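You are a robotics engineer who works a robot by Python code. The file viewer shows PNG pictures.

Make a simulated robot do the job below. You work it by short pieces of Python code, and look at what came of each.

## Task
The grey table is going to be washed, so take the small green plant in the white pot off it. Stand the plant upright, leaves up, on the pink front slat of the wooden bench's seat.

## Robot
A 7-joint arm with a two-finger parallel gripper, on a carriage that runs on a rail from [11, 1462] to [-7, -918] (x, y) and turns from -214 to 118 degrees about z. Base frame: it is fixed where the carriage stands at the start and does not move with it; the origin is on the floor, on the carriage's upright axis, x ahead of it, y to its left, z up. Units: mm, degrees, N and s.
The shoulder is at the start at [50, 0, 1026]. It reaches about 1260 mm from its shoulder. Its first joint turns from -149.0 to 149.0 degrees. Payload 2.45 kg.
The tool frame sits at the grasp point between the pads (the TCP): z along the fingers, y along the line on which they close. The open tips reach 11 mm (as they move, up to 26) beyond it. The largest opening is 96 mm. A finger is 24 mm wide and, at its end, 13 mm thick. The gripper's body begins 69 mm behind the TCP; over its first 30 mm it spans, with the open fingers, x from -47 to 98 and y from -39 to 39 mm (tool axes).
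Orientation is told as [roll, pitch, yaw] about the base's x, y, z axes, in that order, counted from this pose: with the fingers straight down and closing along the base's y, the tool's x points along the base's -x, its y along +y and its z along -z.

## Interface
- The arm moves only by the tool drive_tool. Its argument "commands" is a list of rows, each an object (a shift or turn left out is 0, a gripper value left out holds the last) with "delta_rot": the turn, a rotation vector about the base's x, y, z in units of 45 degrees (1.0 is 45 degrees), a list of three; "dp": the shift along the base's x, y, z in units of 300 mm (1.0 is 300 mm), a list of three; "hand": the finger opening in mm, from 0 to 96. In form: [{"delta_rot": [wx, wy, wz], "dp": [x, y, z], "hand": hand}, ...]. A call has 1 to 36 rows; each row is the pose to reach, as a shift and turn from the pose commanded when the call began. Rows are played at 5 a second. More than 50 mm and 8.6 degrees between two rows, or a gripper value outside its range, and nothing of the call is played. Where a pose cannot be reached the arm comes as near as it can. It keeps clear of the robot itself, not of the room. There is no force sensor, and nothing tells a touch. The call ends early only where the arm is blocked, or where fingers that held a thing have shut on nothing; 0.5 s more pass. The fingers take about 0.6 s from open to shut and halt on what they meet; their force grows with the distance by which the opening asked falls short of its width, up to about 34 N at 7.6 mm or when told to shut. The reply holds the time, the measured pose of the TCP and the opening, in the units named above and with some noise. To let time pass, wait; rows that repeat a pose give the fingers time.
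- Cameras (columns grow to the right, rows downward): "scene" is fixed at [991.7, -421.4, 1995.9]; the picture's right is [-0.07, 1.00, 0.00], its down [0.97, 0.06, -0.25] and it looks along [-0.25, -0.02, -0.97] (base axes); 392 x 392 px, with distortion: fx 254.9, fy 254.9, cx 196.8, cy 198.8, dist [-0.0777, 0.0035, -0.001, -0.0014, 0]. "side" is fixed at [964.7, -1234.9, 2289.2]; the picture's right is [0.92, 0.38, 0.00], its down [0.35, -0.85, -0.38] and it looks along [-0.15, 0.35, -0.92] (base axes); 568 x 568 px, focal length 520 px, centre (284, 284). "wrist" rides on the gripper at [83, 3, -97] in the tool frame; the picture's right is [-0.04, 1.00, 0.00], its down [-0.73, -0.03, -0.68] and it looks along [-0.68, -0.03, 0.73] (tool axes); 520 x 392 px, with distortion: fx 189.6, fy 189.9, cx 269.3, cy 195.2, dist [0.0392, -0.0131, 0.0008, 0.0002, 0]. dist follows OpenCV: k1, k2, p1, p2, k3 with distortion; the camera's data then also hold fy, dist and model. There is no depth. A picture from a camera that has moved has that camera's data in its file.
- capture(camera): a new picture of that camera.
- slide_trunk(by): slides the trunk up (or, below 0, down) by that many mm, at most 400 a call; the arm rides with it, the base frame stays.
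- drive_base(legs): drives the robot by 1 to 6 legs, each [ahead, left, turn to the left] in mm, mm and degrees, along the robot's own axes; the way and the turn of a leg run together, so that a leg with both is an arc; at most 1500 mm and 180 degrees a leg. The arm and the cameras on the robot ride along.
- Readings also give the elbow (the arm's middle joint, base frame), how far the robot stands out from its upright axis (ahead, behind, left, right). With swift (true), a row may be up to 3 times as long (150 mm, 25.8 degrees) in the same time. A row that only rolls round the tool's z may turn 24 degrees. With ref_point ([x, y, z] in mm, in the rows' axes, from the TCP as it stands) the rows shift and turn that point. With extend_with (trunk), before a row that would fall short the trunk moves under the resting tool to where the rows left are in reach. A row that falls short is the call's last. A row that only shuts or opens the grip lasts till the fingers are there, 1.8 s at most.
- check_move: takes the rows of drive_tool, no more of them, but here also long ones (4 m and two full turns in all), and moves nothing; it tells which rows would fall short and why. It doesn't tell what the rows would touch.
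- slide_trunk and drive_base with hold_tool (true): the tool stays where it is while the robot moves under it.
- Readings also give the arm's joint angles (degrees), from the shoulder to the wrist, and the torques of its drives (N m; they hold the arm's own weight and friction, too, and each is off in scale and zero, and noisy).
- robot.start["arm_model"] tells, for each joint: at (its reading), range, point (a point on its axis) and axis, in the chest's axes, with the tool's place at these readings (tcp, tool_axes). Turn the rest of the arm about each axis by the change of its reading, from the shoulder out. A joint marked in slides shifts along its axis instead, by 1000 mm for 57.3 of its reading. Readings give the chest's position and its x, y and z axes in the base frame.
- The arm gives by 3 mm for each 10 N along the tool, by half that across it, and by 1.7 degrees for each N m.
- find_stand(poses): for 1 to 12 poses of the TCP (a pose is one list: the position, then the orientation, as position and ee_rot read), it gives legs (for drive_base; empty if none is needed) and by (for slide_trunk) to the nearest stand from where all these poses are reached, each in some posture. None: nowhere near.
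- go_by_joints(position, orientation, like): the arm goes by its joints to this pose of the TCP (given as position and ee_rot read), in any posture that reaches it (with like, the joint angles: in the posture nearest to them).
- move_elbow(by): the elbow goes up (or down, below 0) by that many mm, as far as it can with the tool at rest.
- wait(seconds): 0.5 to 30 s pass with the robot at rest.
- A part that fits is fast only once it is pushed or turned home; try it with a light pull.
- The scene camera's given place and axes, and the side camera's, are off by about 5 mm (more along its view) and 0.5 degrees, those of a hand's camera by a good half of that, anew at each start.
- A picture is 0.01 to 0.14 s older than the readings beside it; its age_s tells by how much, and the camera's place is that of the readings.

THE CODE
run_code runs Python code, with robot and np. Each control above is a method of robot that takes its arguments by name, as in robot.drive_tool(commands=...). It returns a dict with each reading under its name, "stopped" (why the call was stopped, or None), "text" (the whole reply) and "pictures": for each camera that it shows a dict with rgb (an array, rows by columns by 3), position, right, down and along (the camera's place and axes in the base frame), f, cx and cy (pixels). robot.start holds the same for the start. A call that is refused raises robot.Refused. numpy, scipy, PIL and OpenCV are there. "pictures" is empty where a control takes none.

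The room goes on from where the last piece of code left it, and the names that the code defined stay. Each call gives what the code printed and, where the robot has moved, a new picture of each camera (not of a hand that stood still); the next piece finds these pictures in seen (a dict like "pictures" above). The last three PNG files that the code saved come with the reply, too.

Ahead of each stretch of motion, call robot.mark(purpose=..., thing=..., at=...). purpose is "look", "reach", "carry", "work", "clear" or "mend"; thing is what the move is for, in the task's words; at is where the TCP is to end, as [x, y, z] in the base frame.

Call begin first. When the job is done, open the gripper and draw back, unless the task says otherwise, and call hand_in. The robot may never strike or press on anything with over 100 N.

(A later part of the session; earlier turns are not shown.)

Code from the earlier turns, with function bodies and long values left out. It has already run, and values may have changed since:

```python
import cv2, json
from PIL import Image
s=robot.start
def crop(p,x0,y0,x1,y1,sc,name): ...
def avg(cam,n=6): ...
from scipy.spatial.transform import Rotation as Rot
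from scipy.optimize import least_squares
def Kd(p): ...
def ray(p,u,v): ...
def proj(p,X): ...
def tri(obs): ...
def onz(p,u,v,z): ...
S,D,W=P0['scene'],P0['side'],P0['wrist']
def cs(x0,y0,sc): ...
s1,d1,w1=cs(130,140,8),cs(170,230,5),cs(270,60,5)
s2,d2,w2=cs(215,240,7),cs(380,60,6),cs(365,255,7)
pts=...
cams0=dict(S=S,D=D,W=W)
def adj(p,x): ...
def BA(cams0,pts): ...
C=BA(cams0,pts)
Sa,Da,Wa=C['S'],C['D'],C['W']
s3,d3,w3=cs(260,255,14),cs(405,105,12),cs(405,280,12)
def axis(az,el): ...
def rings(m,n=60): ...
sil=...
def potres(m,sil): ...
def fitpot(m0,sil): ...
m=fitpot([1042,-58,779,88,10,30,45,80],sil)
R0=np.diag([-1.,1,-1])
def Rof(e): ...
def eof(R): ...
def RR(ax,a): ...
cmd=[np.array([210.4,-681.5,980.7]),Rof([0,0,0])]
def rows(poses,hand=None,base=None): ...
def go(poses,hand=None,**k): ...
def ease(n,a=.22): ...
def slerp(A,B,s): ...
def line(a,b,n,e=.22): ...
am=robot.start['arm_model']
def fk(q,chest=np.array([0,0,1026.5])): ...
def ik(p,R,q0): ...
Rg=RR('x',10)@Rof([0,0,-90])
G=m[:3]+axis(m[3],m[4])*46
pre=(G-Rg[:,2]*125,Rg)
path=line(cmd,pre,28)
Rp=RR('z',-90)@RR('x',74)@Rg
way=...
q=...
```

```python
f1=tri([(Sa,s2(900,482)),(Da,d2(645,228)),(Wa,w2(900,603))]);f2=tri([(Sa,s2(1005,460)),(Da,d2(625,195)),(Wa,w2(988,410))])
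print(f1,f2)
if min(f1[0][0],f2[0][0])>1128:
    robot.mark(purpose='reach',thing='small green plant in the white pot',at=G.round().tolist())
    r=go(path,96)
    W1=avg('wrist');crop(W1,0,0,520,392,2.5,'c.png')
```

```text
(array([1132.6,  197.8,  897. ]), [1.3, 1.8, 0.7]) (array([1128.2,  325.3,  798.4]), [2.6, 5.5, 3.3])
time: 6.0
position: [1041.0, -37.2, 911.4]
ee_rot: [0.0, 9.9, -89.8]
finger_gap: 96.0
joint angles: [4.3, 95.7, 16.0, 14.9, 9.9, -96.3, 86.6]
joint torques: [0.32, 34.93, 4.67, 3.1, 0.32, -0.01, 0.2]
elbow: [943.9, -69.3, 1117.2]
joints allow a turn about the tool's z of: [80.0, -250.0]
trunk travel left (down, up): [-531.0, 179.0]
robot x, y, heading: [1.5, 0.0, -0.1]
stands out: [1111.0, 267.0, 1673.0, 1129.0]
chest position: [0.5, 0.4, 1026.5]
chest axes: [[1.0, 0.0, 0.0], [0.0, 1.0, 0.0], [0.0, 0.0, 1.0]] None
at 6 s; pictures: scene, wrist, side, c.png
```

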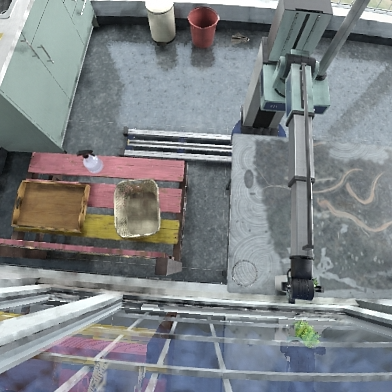

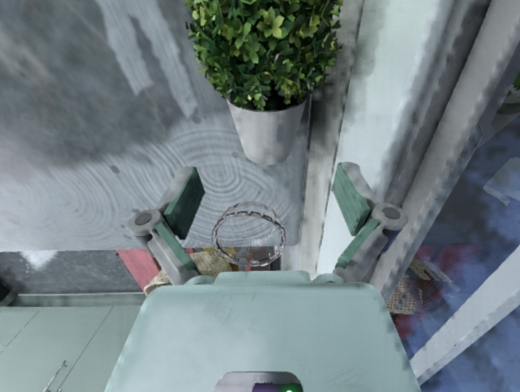

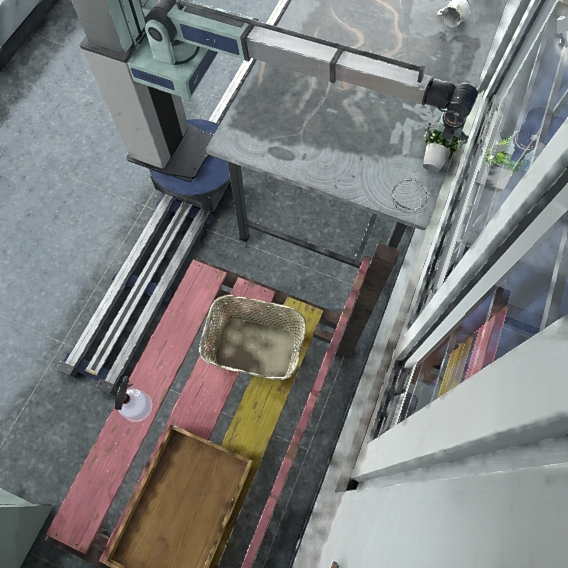

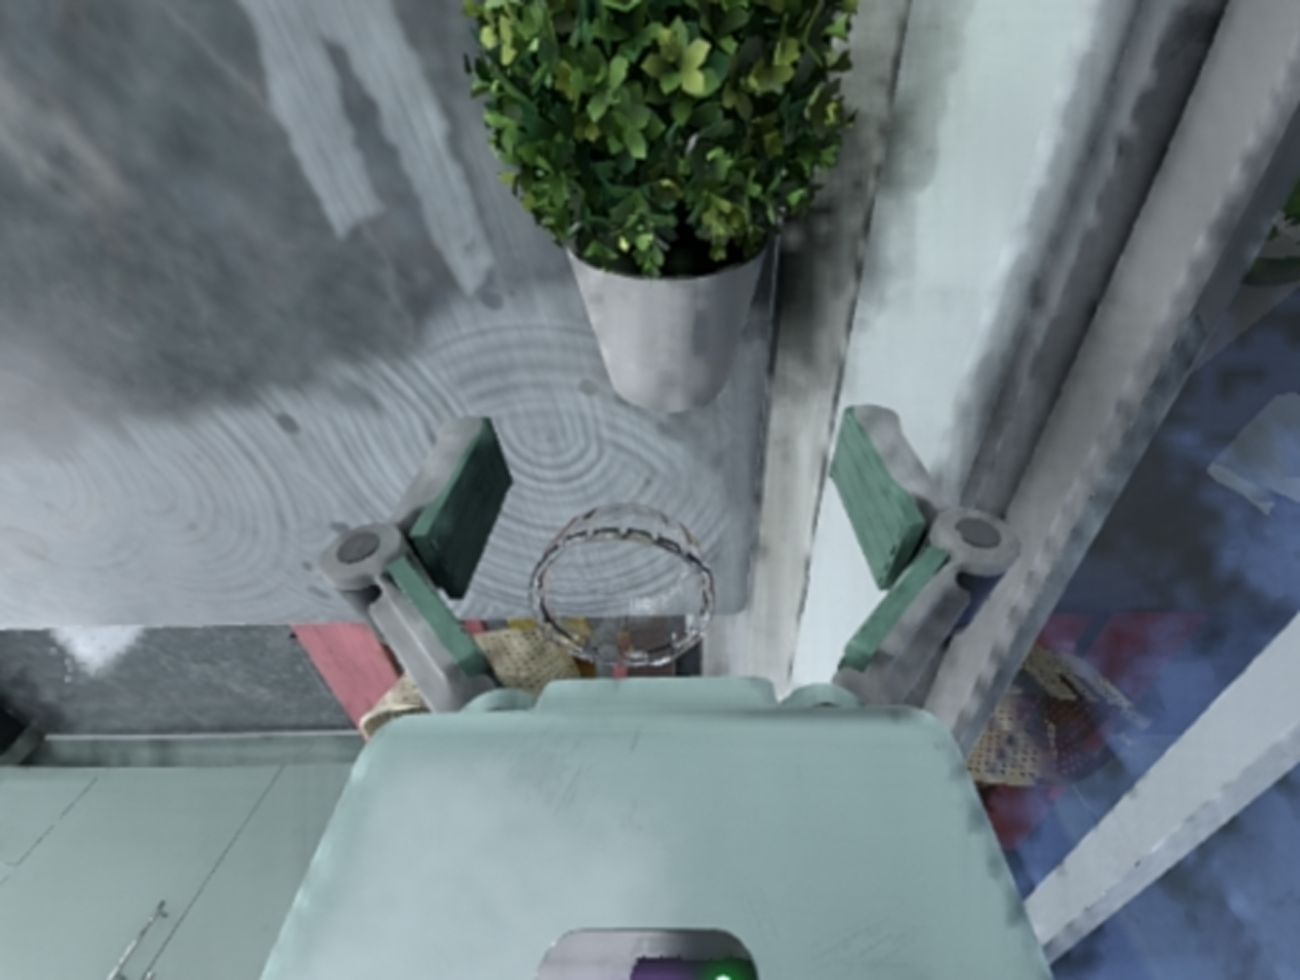

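```python
def overlay(p,box,sc,sets,name):
    x0,y0,x1,y1=box
    im=cv2.resize(p['rgb'][y0:y1,x0:x1],None,fx=sc,fy=sc,interpolation=cv2.INTER_CUBIC)
    for X,c in sets:
        for u,v in proj(p,X): cv2.circle(im,(int((u-x0)*sc),int((v-y0)*sc)),2,c,-1)
    Image.fromarray(im).save(name)
b,t=rings(m)
overlay(W1,(210,70,330,180),9,[(b,(255,0,0)),(t,(255,0,0))],'a.png')
crop(W1,210,70,330,180,9,'b.png')
D1=avg('side');crop(D1,400,60,510,190,8,'c.png')
print({a:b for a,b in W1.items() if a!='rgb'})
print(tri([(Sa,s2(470,150)),(Da,d2(155,570)),(W1,(478/2.5,290/2.5))]),tri([(Sa,s2(512,72)),(Da,d2(85,503)),(W1,(360/2.5,224/2.5))]))
```

```text
{'position': array([1045.1,   28.6, 1022.3]), 'right': array([ 0.9993, -0.0365, -0.0071]), 'down': array([-0.0269, -0.84  ,  0.542 ]), 'along': array([-0.0258, -0.5414, -0.8404]), 'f': 189.6, 'cx': 269.3, 'cy': 195.2, 'fy': 189.9, 'dist': array([ 0.0392, -0.0131,  0.0008,  0.0002,  0.    ]), 'model': 'radial', 'age_s': 0.02}
(array([941.4, -17.5, 752.4]), [1.7, 3.5, 3.4]) (array([888.2,  14.1, 749.8]), [1.4, 2.8, 1.5])
at 6 s; pictures: a.png, b.png, c.png
```

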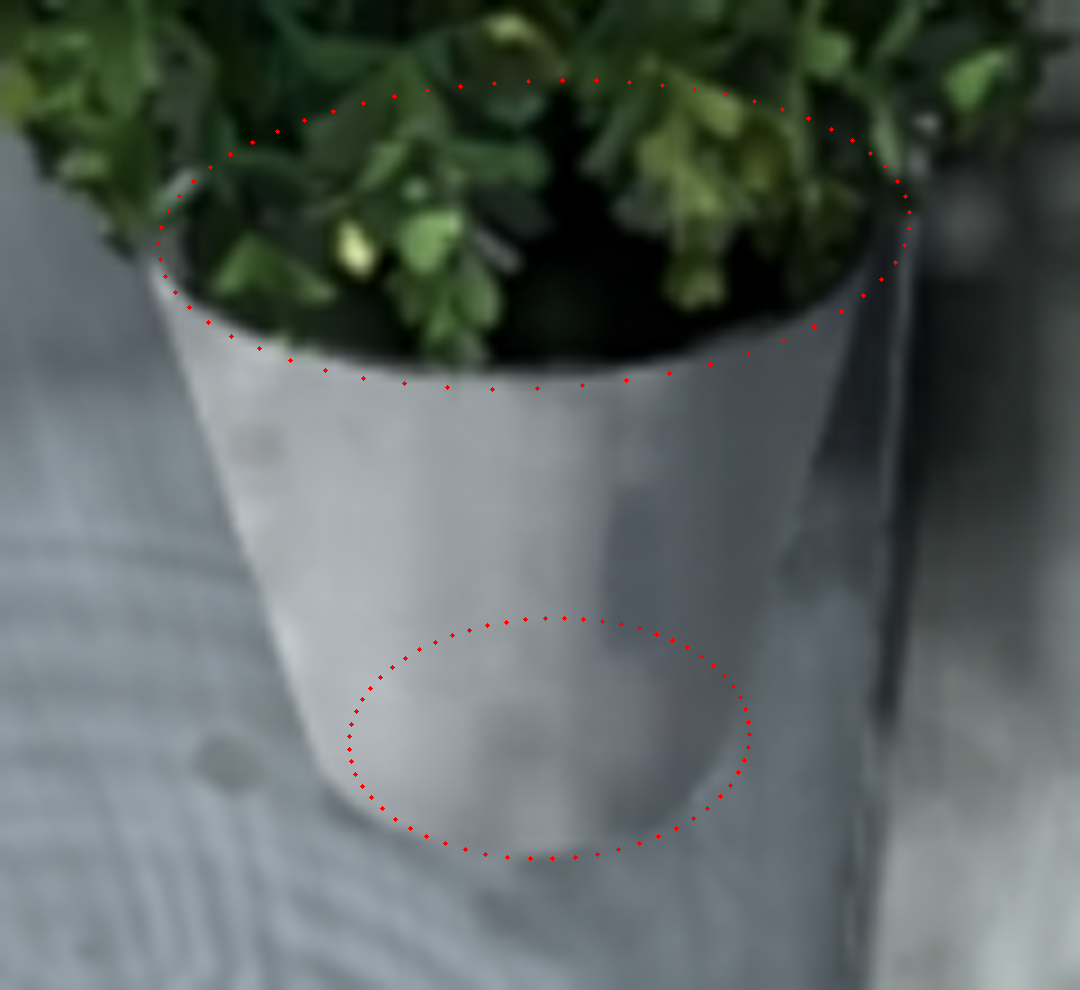

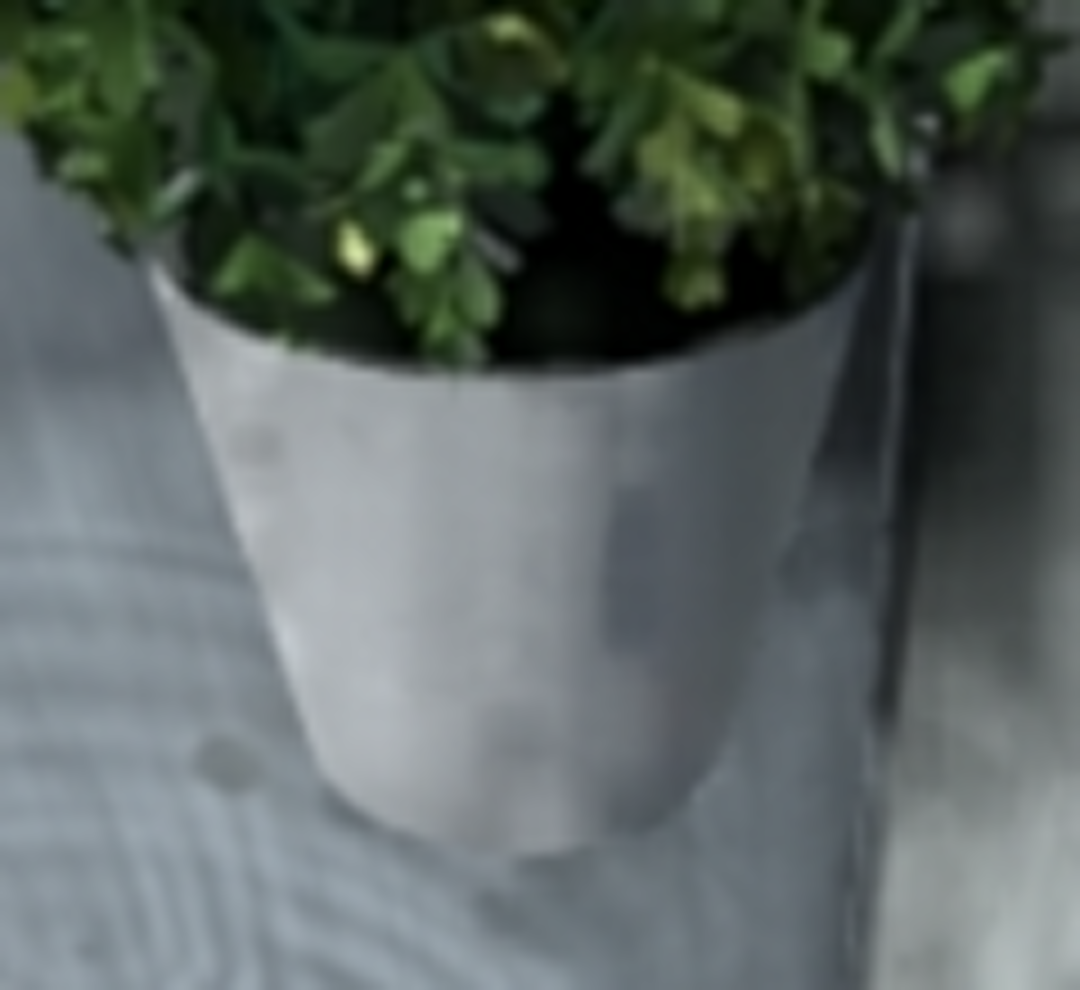

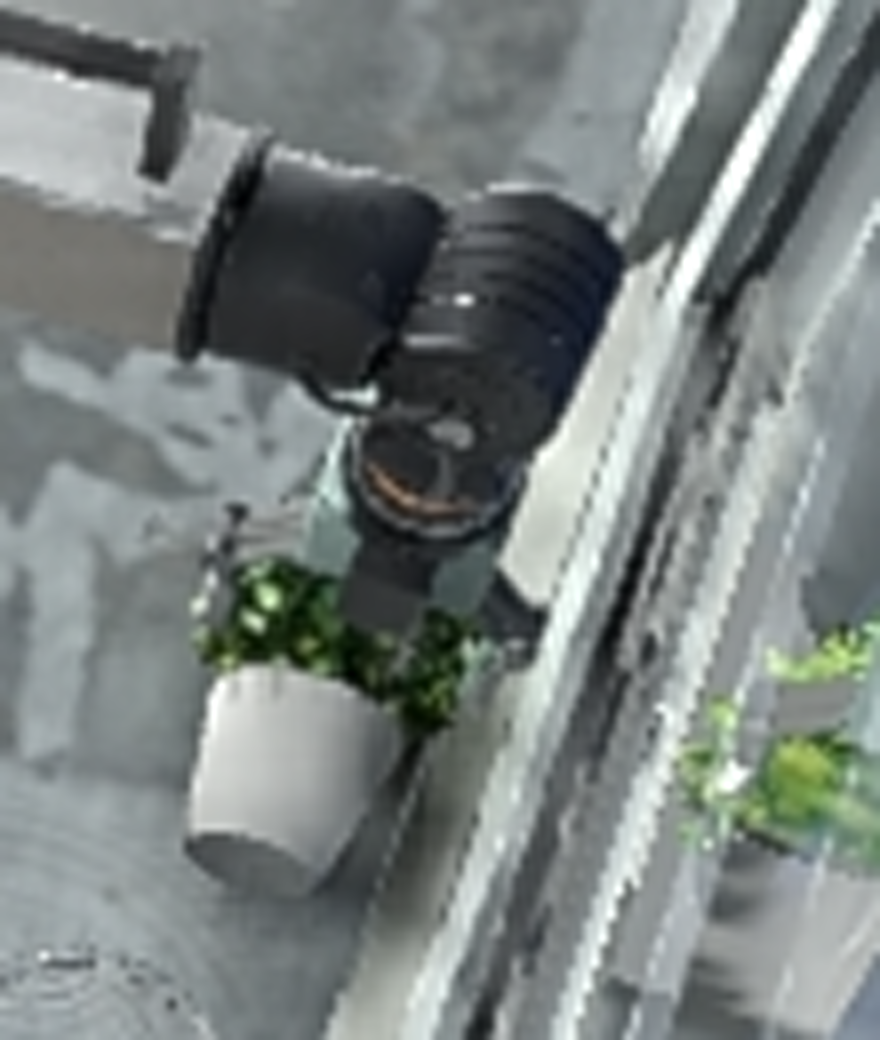

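```python
w4=cs(210,70,9)
sil1=sil+[(W1,[w4(*q) for q in[(152,280),(200,430),(250,580),(300,720),(335,795),(420,842),(520,858),(620,840),(700,785),(765,620),(820,440),(860,310),(880,235)]]*2,[])]
rim=[w4(*q) for q in[(200,318),(340,368),(520,386),(700,362),(820,312),(170,195)]]
def res2(x):
    m=x[:8]
    ss=[(adj(p,np.r_[x[8+3*i:11+3*i],0,0,0]),a,b) for i,(p,a,b) in enumerate(sil1[:3])]+[sil1[3]]
    h=cv2.convexHull((proj(W1,rings(m)[1])*50).astype(np.float32))
    return np.r_[potres(m,ss),[cv2.pointPolygonTest(h,(u*50,v*50),True)/50 for u,v in rim],x[8:]/8]
o=least_squares(res2,np.r_[m,np.zeros(9)],jac=lambda x:np.stack([(res2(x+e*.2)-res2(x-e*.2))/.4 for e in np.eye(17)],1))
m1=o.x[:8];print(o.x.round(1),o.fun.round(1))
print('wall base',onz(Sa,*s2(40,312),80),onz(Wa,*w1(250,697),80),onz(Wa,*w1(250,655),0))
print('table edge',onz(W1,772/2.5,350/2.5,748),'strip top',onz(W1,850/2.5,350/2.5,798))
a=axis(m1[3],m1[4])
sets=[]
for h,rr,c in[(100,60,(255,0,0)),(125,62,(0,255,255)),(150,50,(255,0,255))]:
    mm=m1.copy();mm[6]=rr;mm[7]=h;sets.append((rings(mm)[1],c))
overlay(Wa,(405,280,490,340),12,sets,'a.png');overlay(Sa,(260,255,330,315),14,sets,'b.png')
```

```text
[ 1.0377e+03 -5.9600e+01  7.7660e+02  8.8000e+01  1.4300e+01  3.0200e+01
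  4.3200e+01  7.0200e+01 -2.8000e+00 -2.6000e+00 -1.3000e+00 -3.2000e+00
 -5.0000e-01 -7.0000e-01 -2.1000e+00  2.8000e+00 -2.2000e+00] [-0.  -0.1  0.4 -0.3 -0.  -0.1 -0.5 -0.1 -0.  -0.1  0.5 -0.  -0.2 -0.2
 -0.1 -0.1 -0.   0.1 -0.3  0.1  0.2  0.3 -0.1  0.5  0.4  0.4 -0.   0.3
 -0.6 -0.1 -0.1 -0.  -0.1  0.2  0.6  0.3  0.5  0.2 -0.2 -0.4 -0.2 -0.1
  0.2 -0.   0.1  0.3 -0.4 -0.1 -0.   0.   0.2 -0.2 -0.4 -0.2 -0.1  0.2
 -0.   0.1  0.3 -0.4 -0.1 -0.   0.   0.2  0.1 -0.3 -0.   0.4  0.7 -0.4
 -0.3 -0.2 -0.4 -0.1 -0.1 -0.3  0.3 -0.3]
wall base [1104.9 -244.6   80. ] [1105.3 -341.9   80. ] [1094.9 -327.7    0. ]
table edge [1097.1  -55.4  748. ] strip top [1124.   -41.5  798. ]
at 6 s; pictures: a.png, b.png
```

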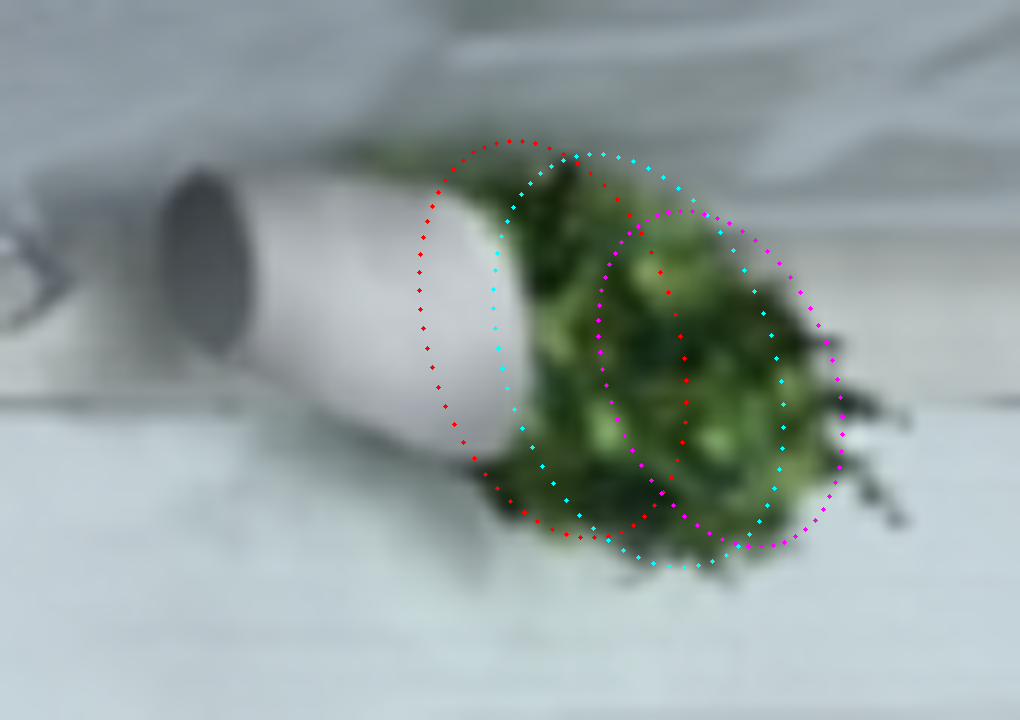

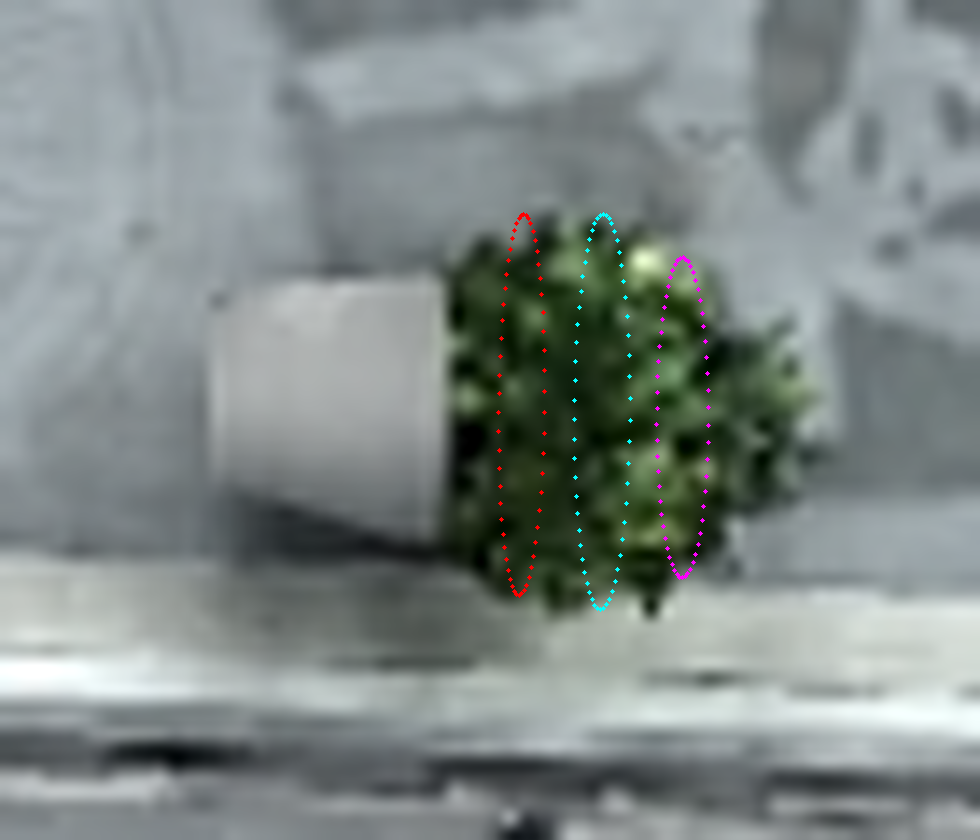

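```python
np.set_printoptions(suppress=True)
def toolcam(p,pos,R):
    q=dict(p);q['position']=R.T@(p['position']-pos)
    for k in['right','down','along']:q[k]=R.T@p[k]
    return q
WT=toolcam(W,np.array(s['position']),Rof(s['ee_rot']));print(WT['position'],WT['along'])
WT1=toolcam(W1,np.array(r['position']),Rof(r['ee_rot']));print(WT1['position'],WT1['along'])
def onx(p,u,v,x):
    o,r=ray(p,u,v);return (o+r*(x-o[0])/r[0]).round(1)
for q in[(340,515),(445,525),(455,565),(540,715),(690,790),(468,750)]:print(q,onx(WT,*w1(*q),11))
print(onx(WT,*w1(310,640),-11),onx(WT,*w1(412,878),-11))
print('left',onx(WT,492/2.5,420/2.5,11),onx(WT,513/2.5,481/2.5,-11),onx(WT,463/2.5,598/2.5,-11),onx(WT,320/2.5,565/2.5,11))
print(onx(WT,358/2.5,547/2.5,12),onx(WT,978/2.5,532/2.5,12))
ys=np.arange(-250,80,10.)
L=lambda x,z:np.stack([ys*0+x,ys,ys*0+z],1)
overlay(W1,(270,20,390,280),4,[(L(1105,798),(255,0,0)),(L(1105,748),(0,255,255))],'a.png')
crop(W1,270,20,390,280,4,'b.png')
```

```text
[ 83.63005192   6.         -97.44611032] [-0.67761842 -0.0263      0.73488379]
[ 83.87263741   4.32965988 -97.93821899] [-0.67773544 -0.02768968  0.73481951]
(340, 515) [11.  49.3 11.2]
(445, 525) [11. 62.  8.]
(455, 565) [11.  60.2 -0.7]
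(540, 715) [ 11.   59.7 -27. ]
(690, 790) [ 11.   69.2 -37.3]
(468, 750) [ 11.   50.7 -31.6]
[-11.   49.4  11.2] [-11.   50.8 -31.5]
left [ 11.  -46.3  10.7] [-11.  -46.5  10.4] [-11.  -47.9 -31.3] [ 11.  -66.3 -38. ]
[ 12.  -60.1 -34.5] [ 12.   62.3 -34.7]
at 6 s; pictures: a.png, b.png
```

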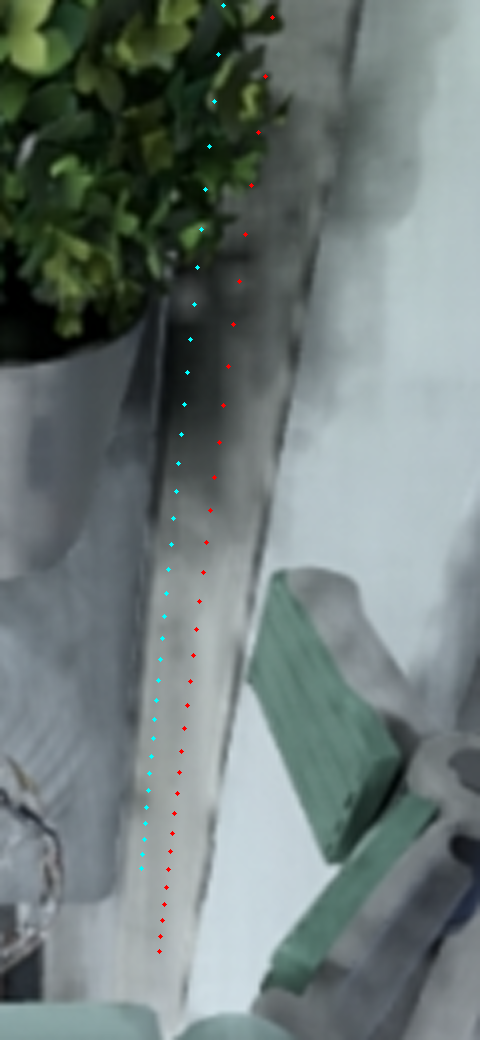

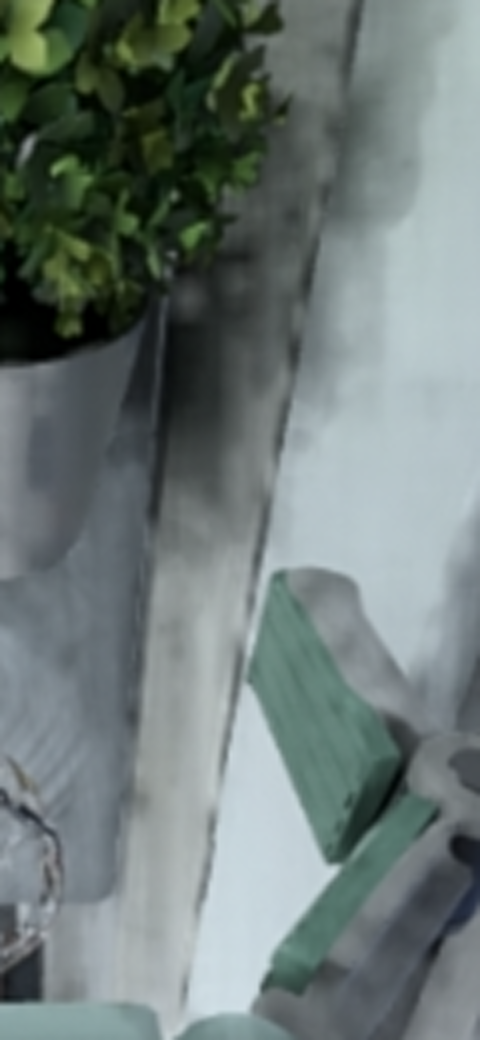

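```python
a=axis(m1[3],m1[4])
Rg=Rot.from_rotvec(-np.radians(5)*a).as_matrix()@RR('z',-1.8)@RR('x',10)@Rof([0,0,-90])
print(Rg.round(3));assert Rg[0,2]>0.05
G=m1[:3]+a*45+np.array([0.7,0.4,1.2])
p0,Rs=cmd[0].copy(),cmd[1].copy();c=G-Rg[:,2]*60
path=[((1-u)**2*p0+2*u*(1-u)*c+u*u*G,slerp(Rs,Rg,min(1,u*1.6))) for u in ease(9,.35)]
robot.mark(purpose='reach',thing='small green plant in the white pot',at=G.round().tolist())
r=go(path,92)
W2=avg('wrist');r2=r
b,t=rings(m1);overlay(W2,(0,0,520,392),2.5,[(b,(255,0,0)),(t,(255,0,0))],'a.png')
D1=avg('side');crop(D1,400,70,510,200,8,'c.png')
```

```text
[[ 0.037  0.995  0.092]
 [ 0.984 -0.053  0.17 ]
 [ 0.174  0.084 -0.981]]
time: 8.2
position: [1039.5, -13.9, 787.6]
ee_rot: [4.8, 10.0, -92.0]
finger_gap: 92.0
joint angles: [3.0, 88.5, 15.2, 14.2, 10.1, -83.8, 88.7]
joint torques: [0.01, 33.01, -0.53, -0.34, 0.1, 0.14, 0.08]
elbow: [918.4, -46.2, 1005.2]
joints allow a turn about the tool's z of: [80.0, -260.0]
trunk travel left (down, up): [-531.0, 179.0]
robot x, y, heading: [1.5, 0.0, -0.1]
stands out: [1104.0, 267.0, 1673.0, 1129.0]
chest position: [0.5, 0.4, 1026.5]
chest axes: [[1.0, 0.0, 0.0], [0.0, 1.0, 0.0], [0.0, 0.0, 1.0]] None
at 8 s; pictures: scene, wrist, side, a.png, c.png
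```

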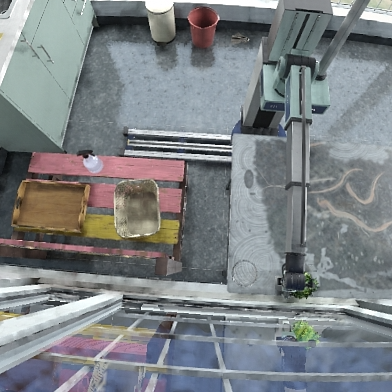

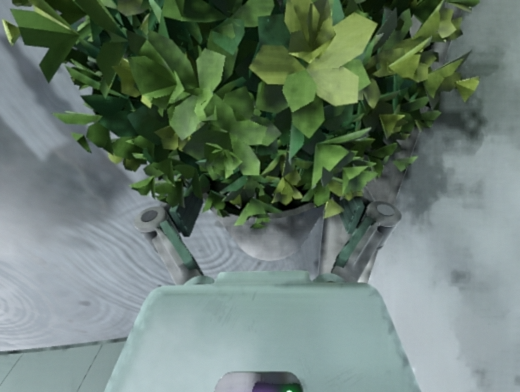

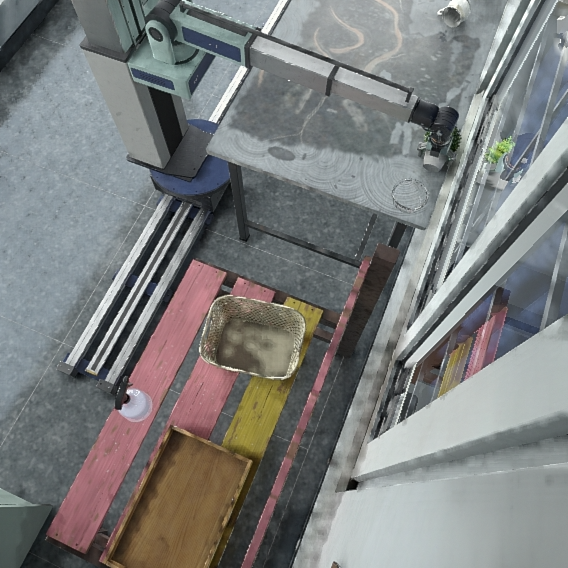

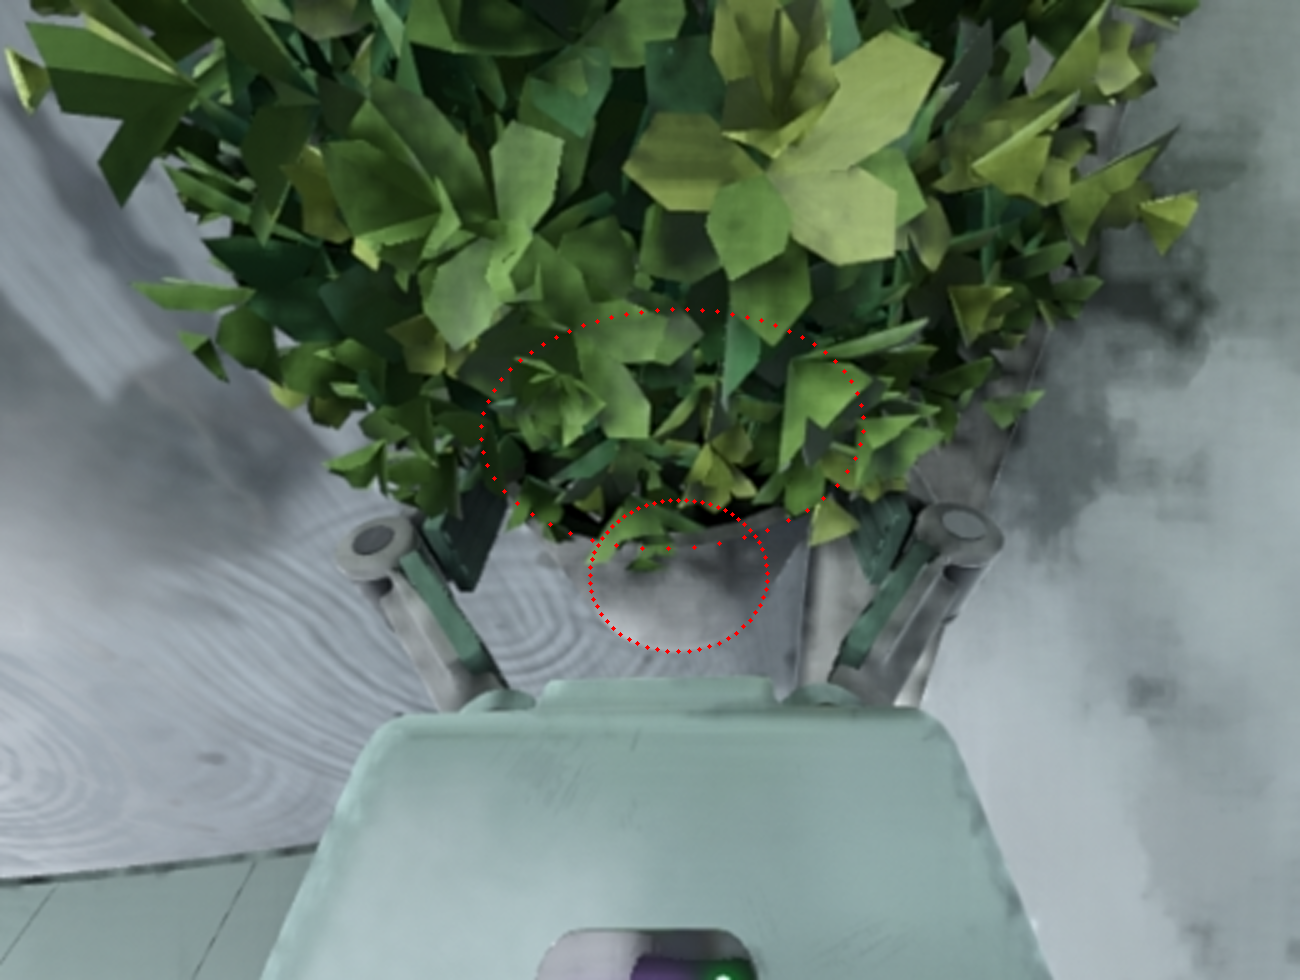

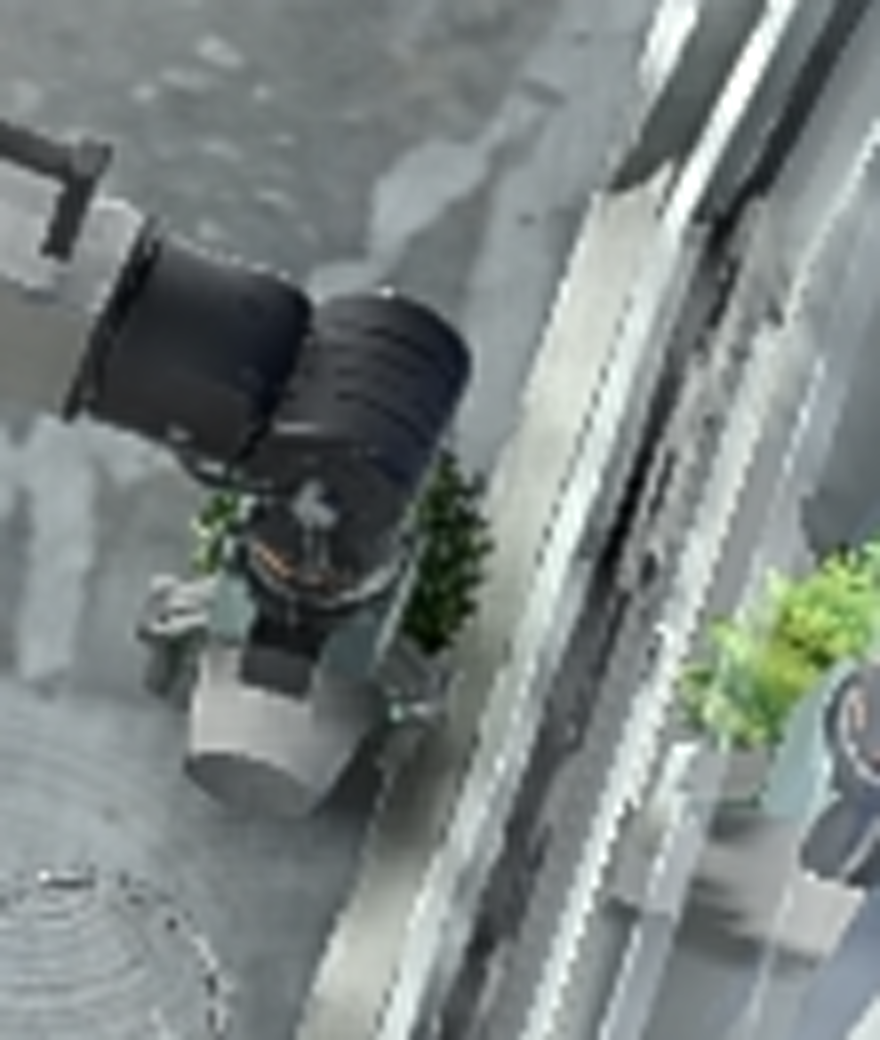

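```python
r=go([(cmd[0],cmd[1])],0)
W3=avg('wrist');r3=r
overlay(W3,(0,0,520,392),2.5,[(b,(255,0,0)),(t,(255,0,0))],'a.png')
D1=avg('side');crop(D1,400,70,510,200,8,'c.png')
```

```text
time: 9.2
position: [1039.4, -13.9, 787.2]
ee_rot: [4.8, 10.0, -92.0]
finger_gap: 78.4
joint angles: [3.0, 88.5, 15.2, 14.2, 10.1, -83.8, 88.7]
joint torques: [1.12, 33.08, -0.75, 0.16, 0.24, 0.28, 0.15]
elbow: [917.6, -45.4, 1002.3]
joints allow a turn about the tool's z of: [80.0, -260.0]
trunk travel left (down, up): [-531.0, 179.0]
robot x, y, heading: [1.5, 0.0, -0.1]
stands out: [1097.0, 267.0, 1673.0, 1129.0]
chest position: [0.5, 0.4, 1026.5]
chest axes: [[1.0, 0.0, 0.0], [0.0, 1.0, 0.0], [0.0, 0.0, 1.0]] None
at 9 s; pictures: scene, wrist, side, a.png, c.png
```

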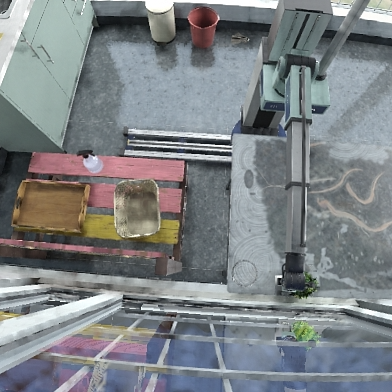

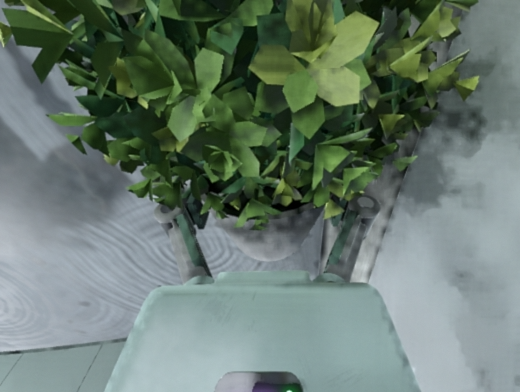

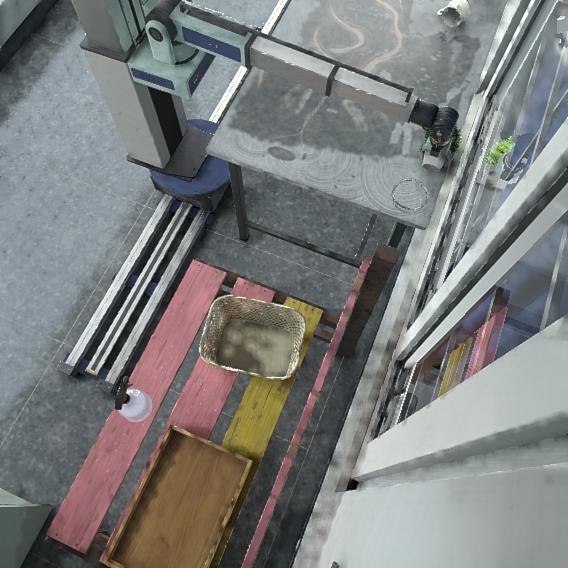

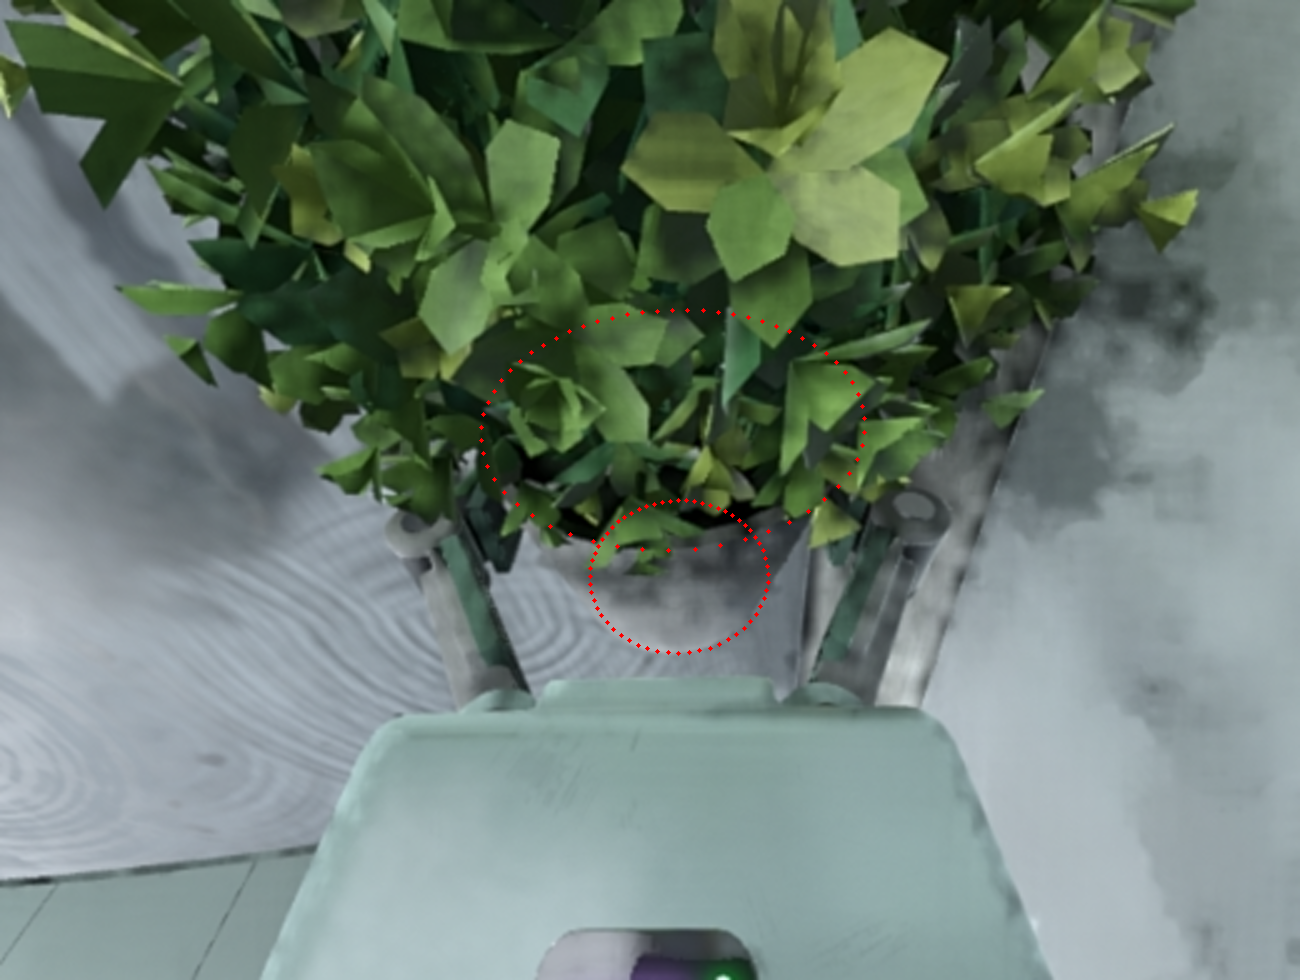

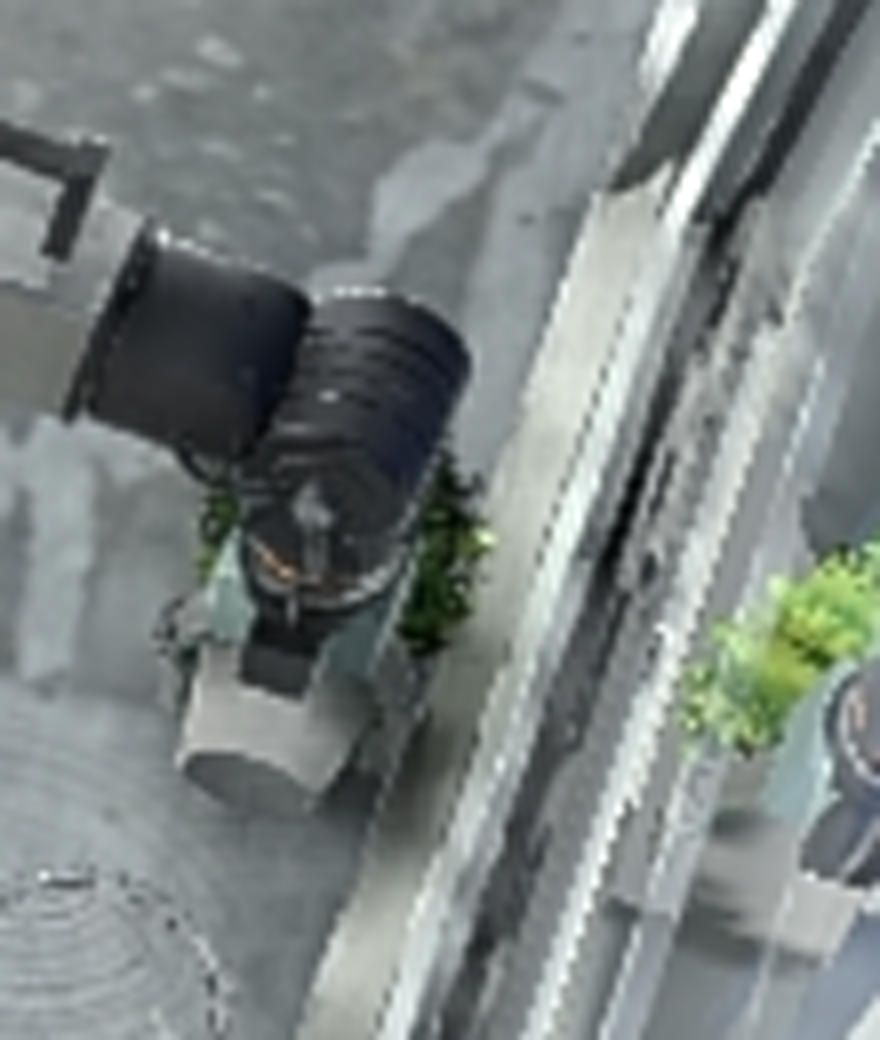

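```python
Rm=Rof(r3['ee_rot']);a_t=Rm.T@a;b_t=Rm.T@(m1[:3]-np.array(r3['position']));print(a_t,b_t)
def upright(a_t,yaw=0):
    e1=np.array([0,0,1.])-a_t*a_t[2];e1/=np.linalg.norm(e1)
    return RR('z',yaw)@np.stack([e1,np.cross(a_t,e1),a_t])
Rp=upright(a_t);print(Rp.round(3))
def bez(P,u):
    P=np.array(P,float)
    while len(P)>1:P=P[:-1]*(1-u)+P[1:]*u
    return P[0]
robot.mark(purpose='carry',thing='small green plant in the white pot',at=[372,-680,438])
path=[(bez([G,G+[-12,0,70],[965,-55,885]],u),slerp(Rg,Rp,.16*u*u)) for u in ease(8,.35)]
r=go(path)
W4=avg('wrist');r4=r
def potsets(r):
    R=Rof(r['ee_rot']);A=R@a_t;mm=m1.copy();mm[:3]=np.array(r['position'])+R@b_t
    mm[3]=np.degrees(np.arctan2(A[1],A[0]));mm[4]=np.degrees(np.arcsin(A[2]));print(mm.round(1))
    return [(x,(255,0,0)) for x in rings(mm,40)]
overlay(W4,(0,0,520,392),2.5,potsets(r),'a.png')
D1=avg('side');crop(D1,370,70,480,200,8,'c.png')
```

```text
[ 0.99717163  0.00584865 -0.07493019] [-46.86148455  -0.35649137   2.45768055]
[[ 0.075  0.     0.997]
 [ 0.006 -1.    -0.   ]
 [ 0.997  0.006 -0.075]]
time: 11.3
position: [963.5, -54.7, 884.3]
ee_rot: [12.9, 20.3, -101.0]
finger_gap: 78.4
joint angles: [7.8, 93.7, 12.0, 11.0, 19.3, -79.6, 94.4]
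joint torques: [1.51, 31.77, 2.45, 2.58, 0.64, 0.3, 0.16]
elbow: [804.2, -105.0, 1077.7]
joints allow a turn about the tool's z of: [70.0, -260.0]
trunk travel left (down, up): [-531.0, 179.0]
robot x, y, heading: [1.5, 0.0, -0.1]
stands out: [1019.0, 267.0, 1673.0, 1129.0]
chest position: [0.6, 0.4, 1026.5]
chest axes: [[1.0, 0.0, -0.0002], [0.0, 1.0, 0.0], [0.0002, 0.0, 1.0]] None
[955.5 -97.  865.7  79.7  24.6  30.2  43.2  70.2]
at 11 s; pictures: scene, wrist, side, a.png, c.png
```

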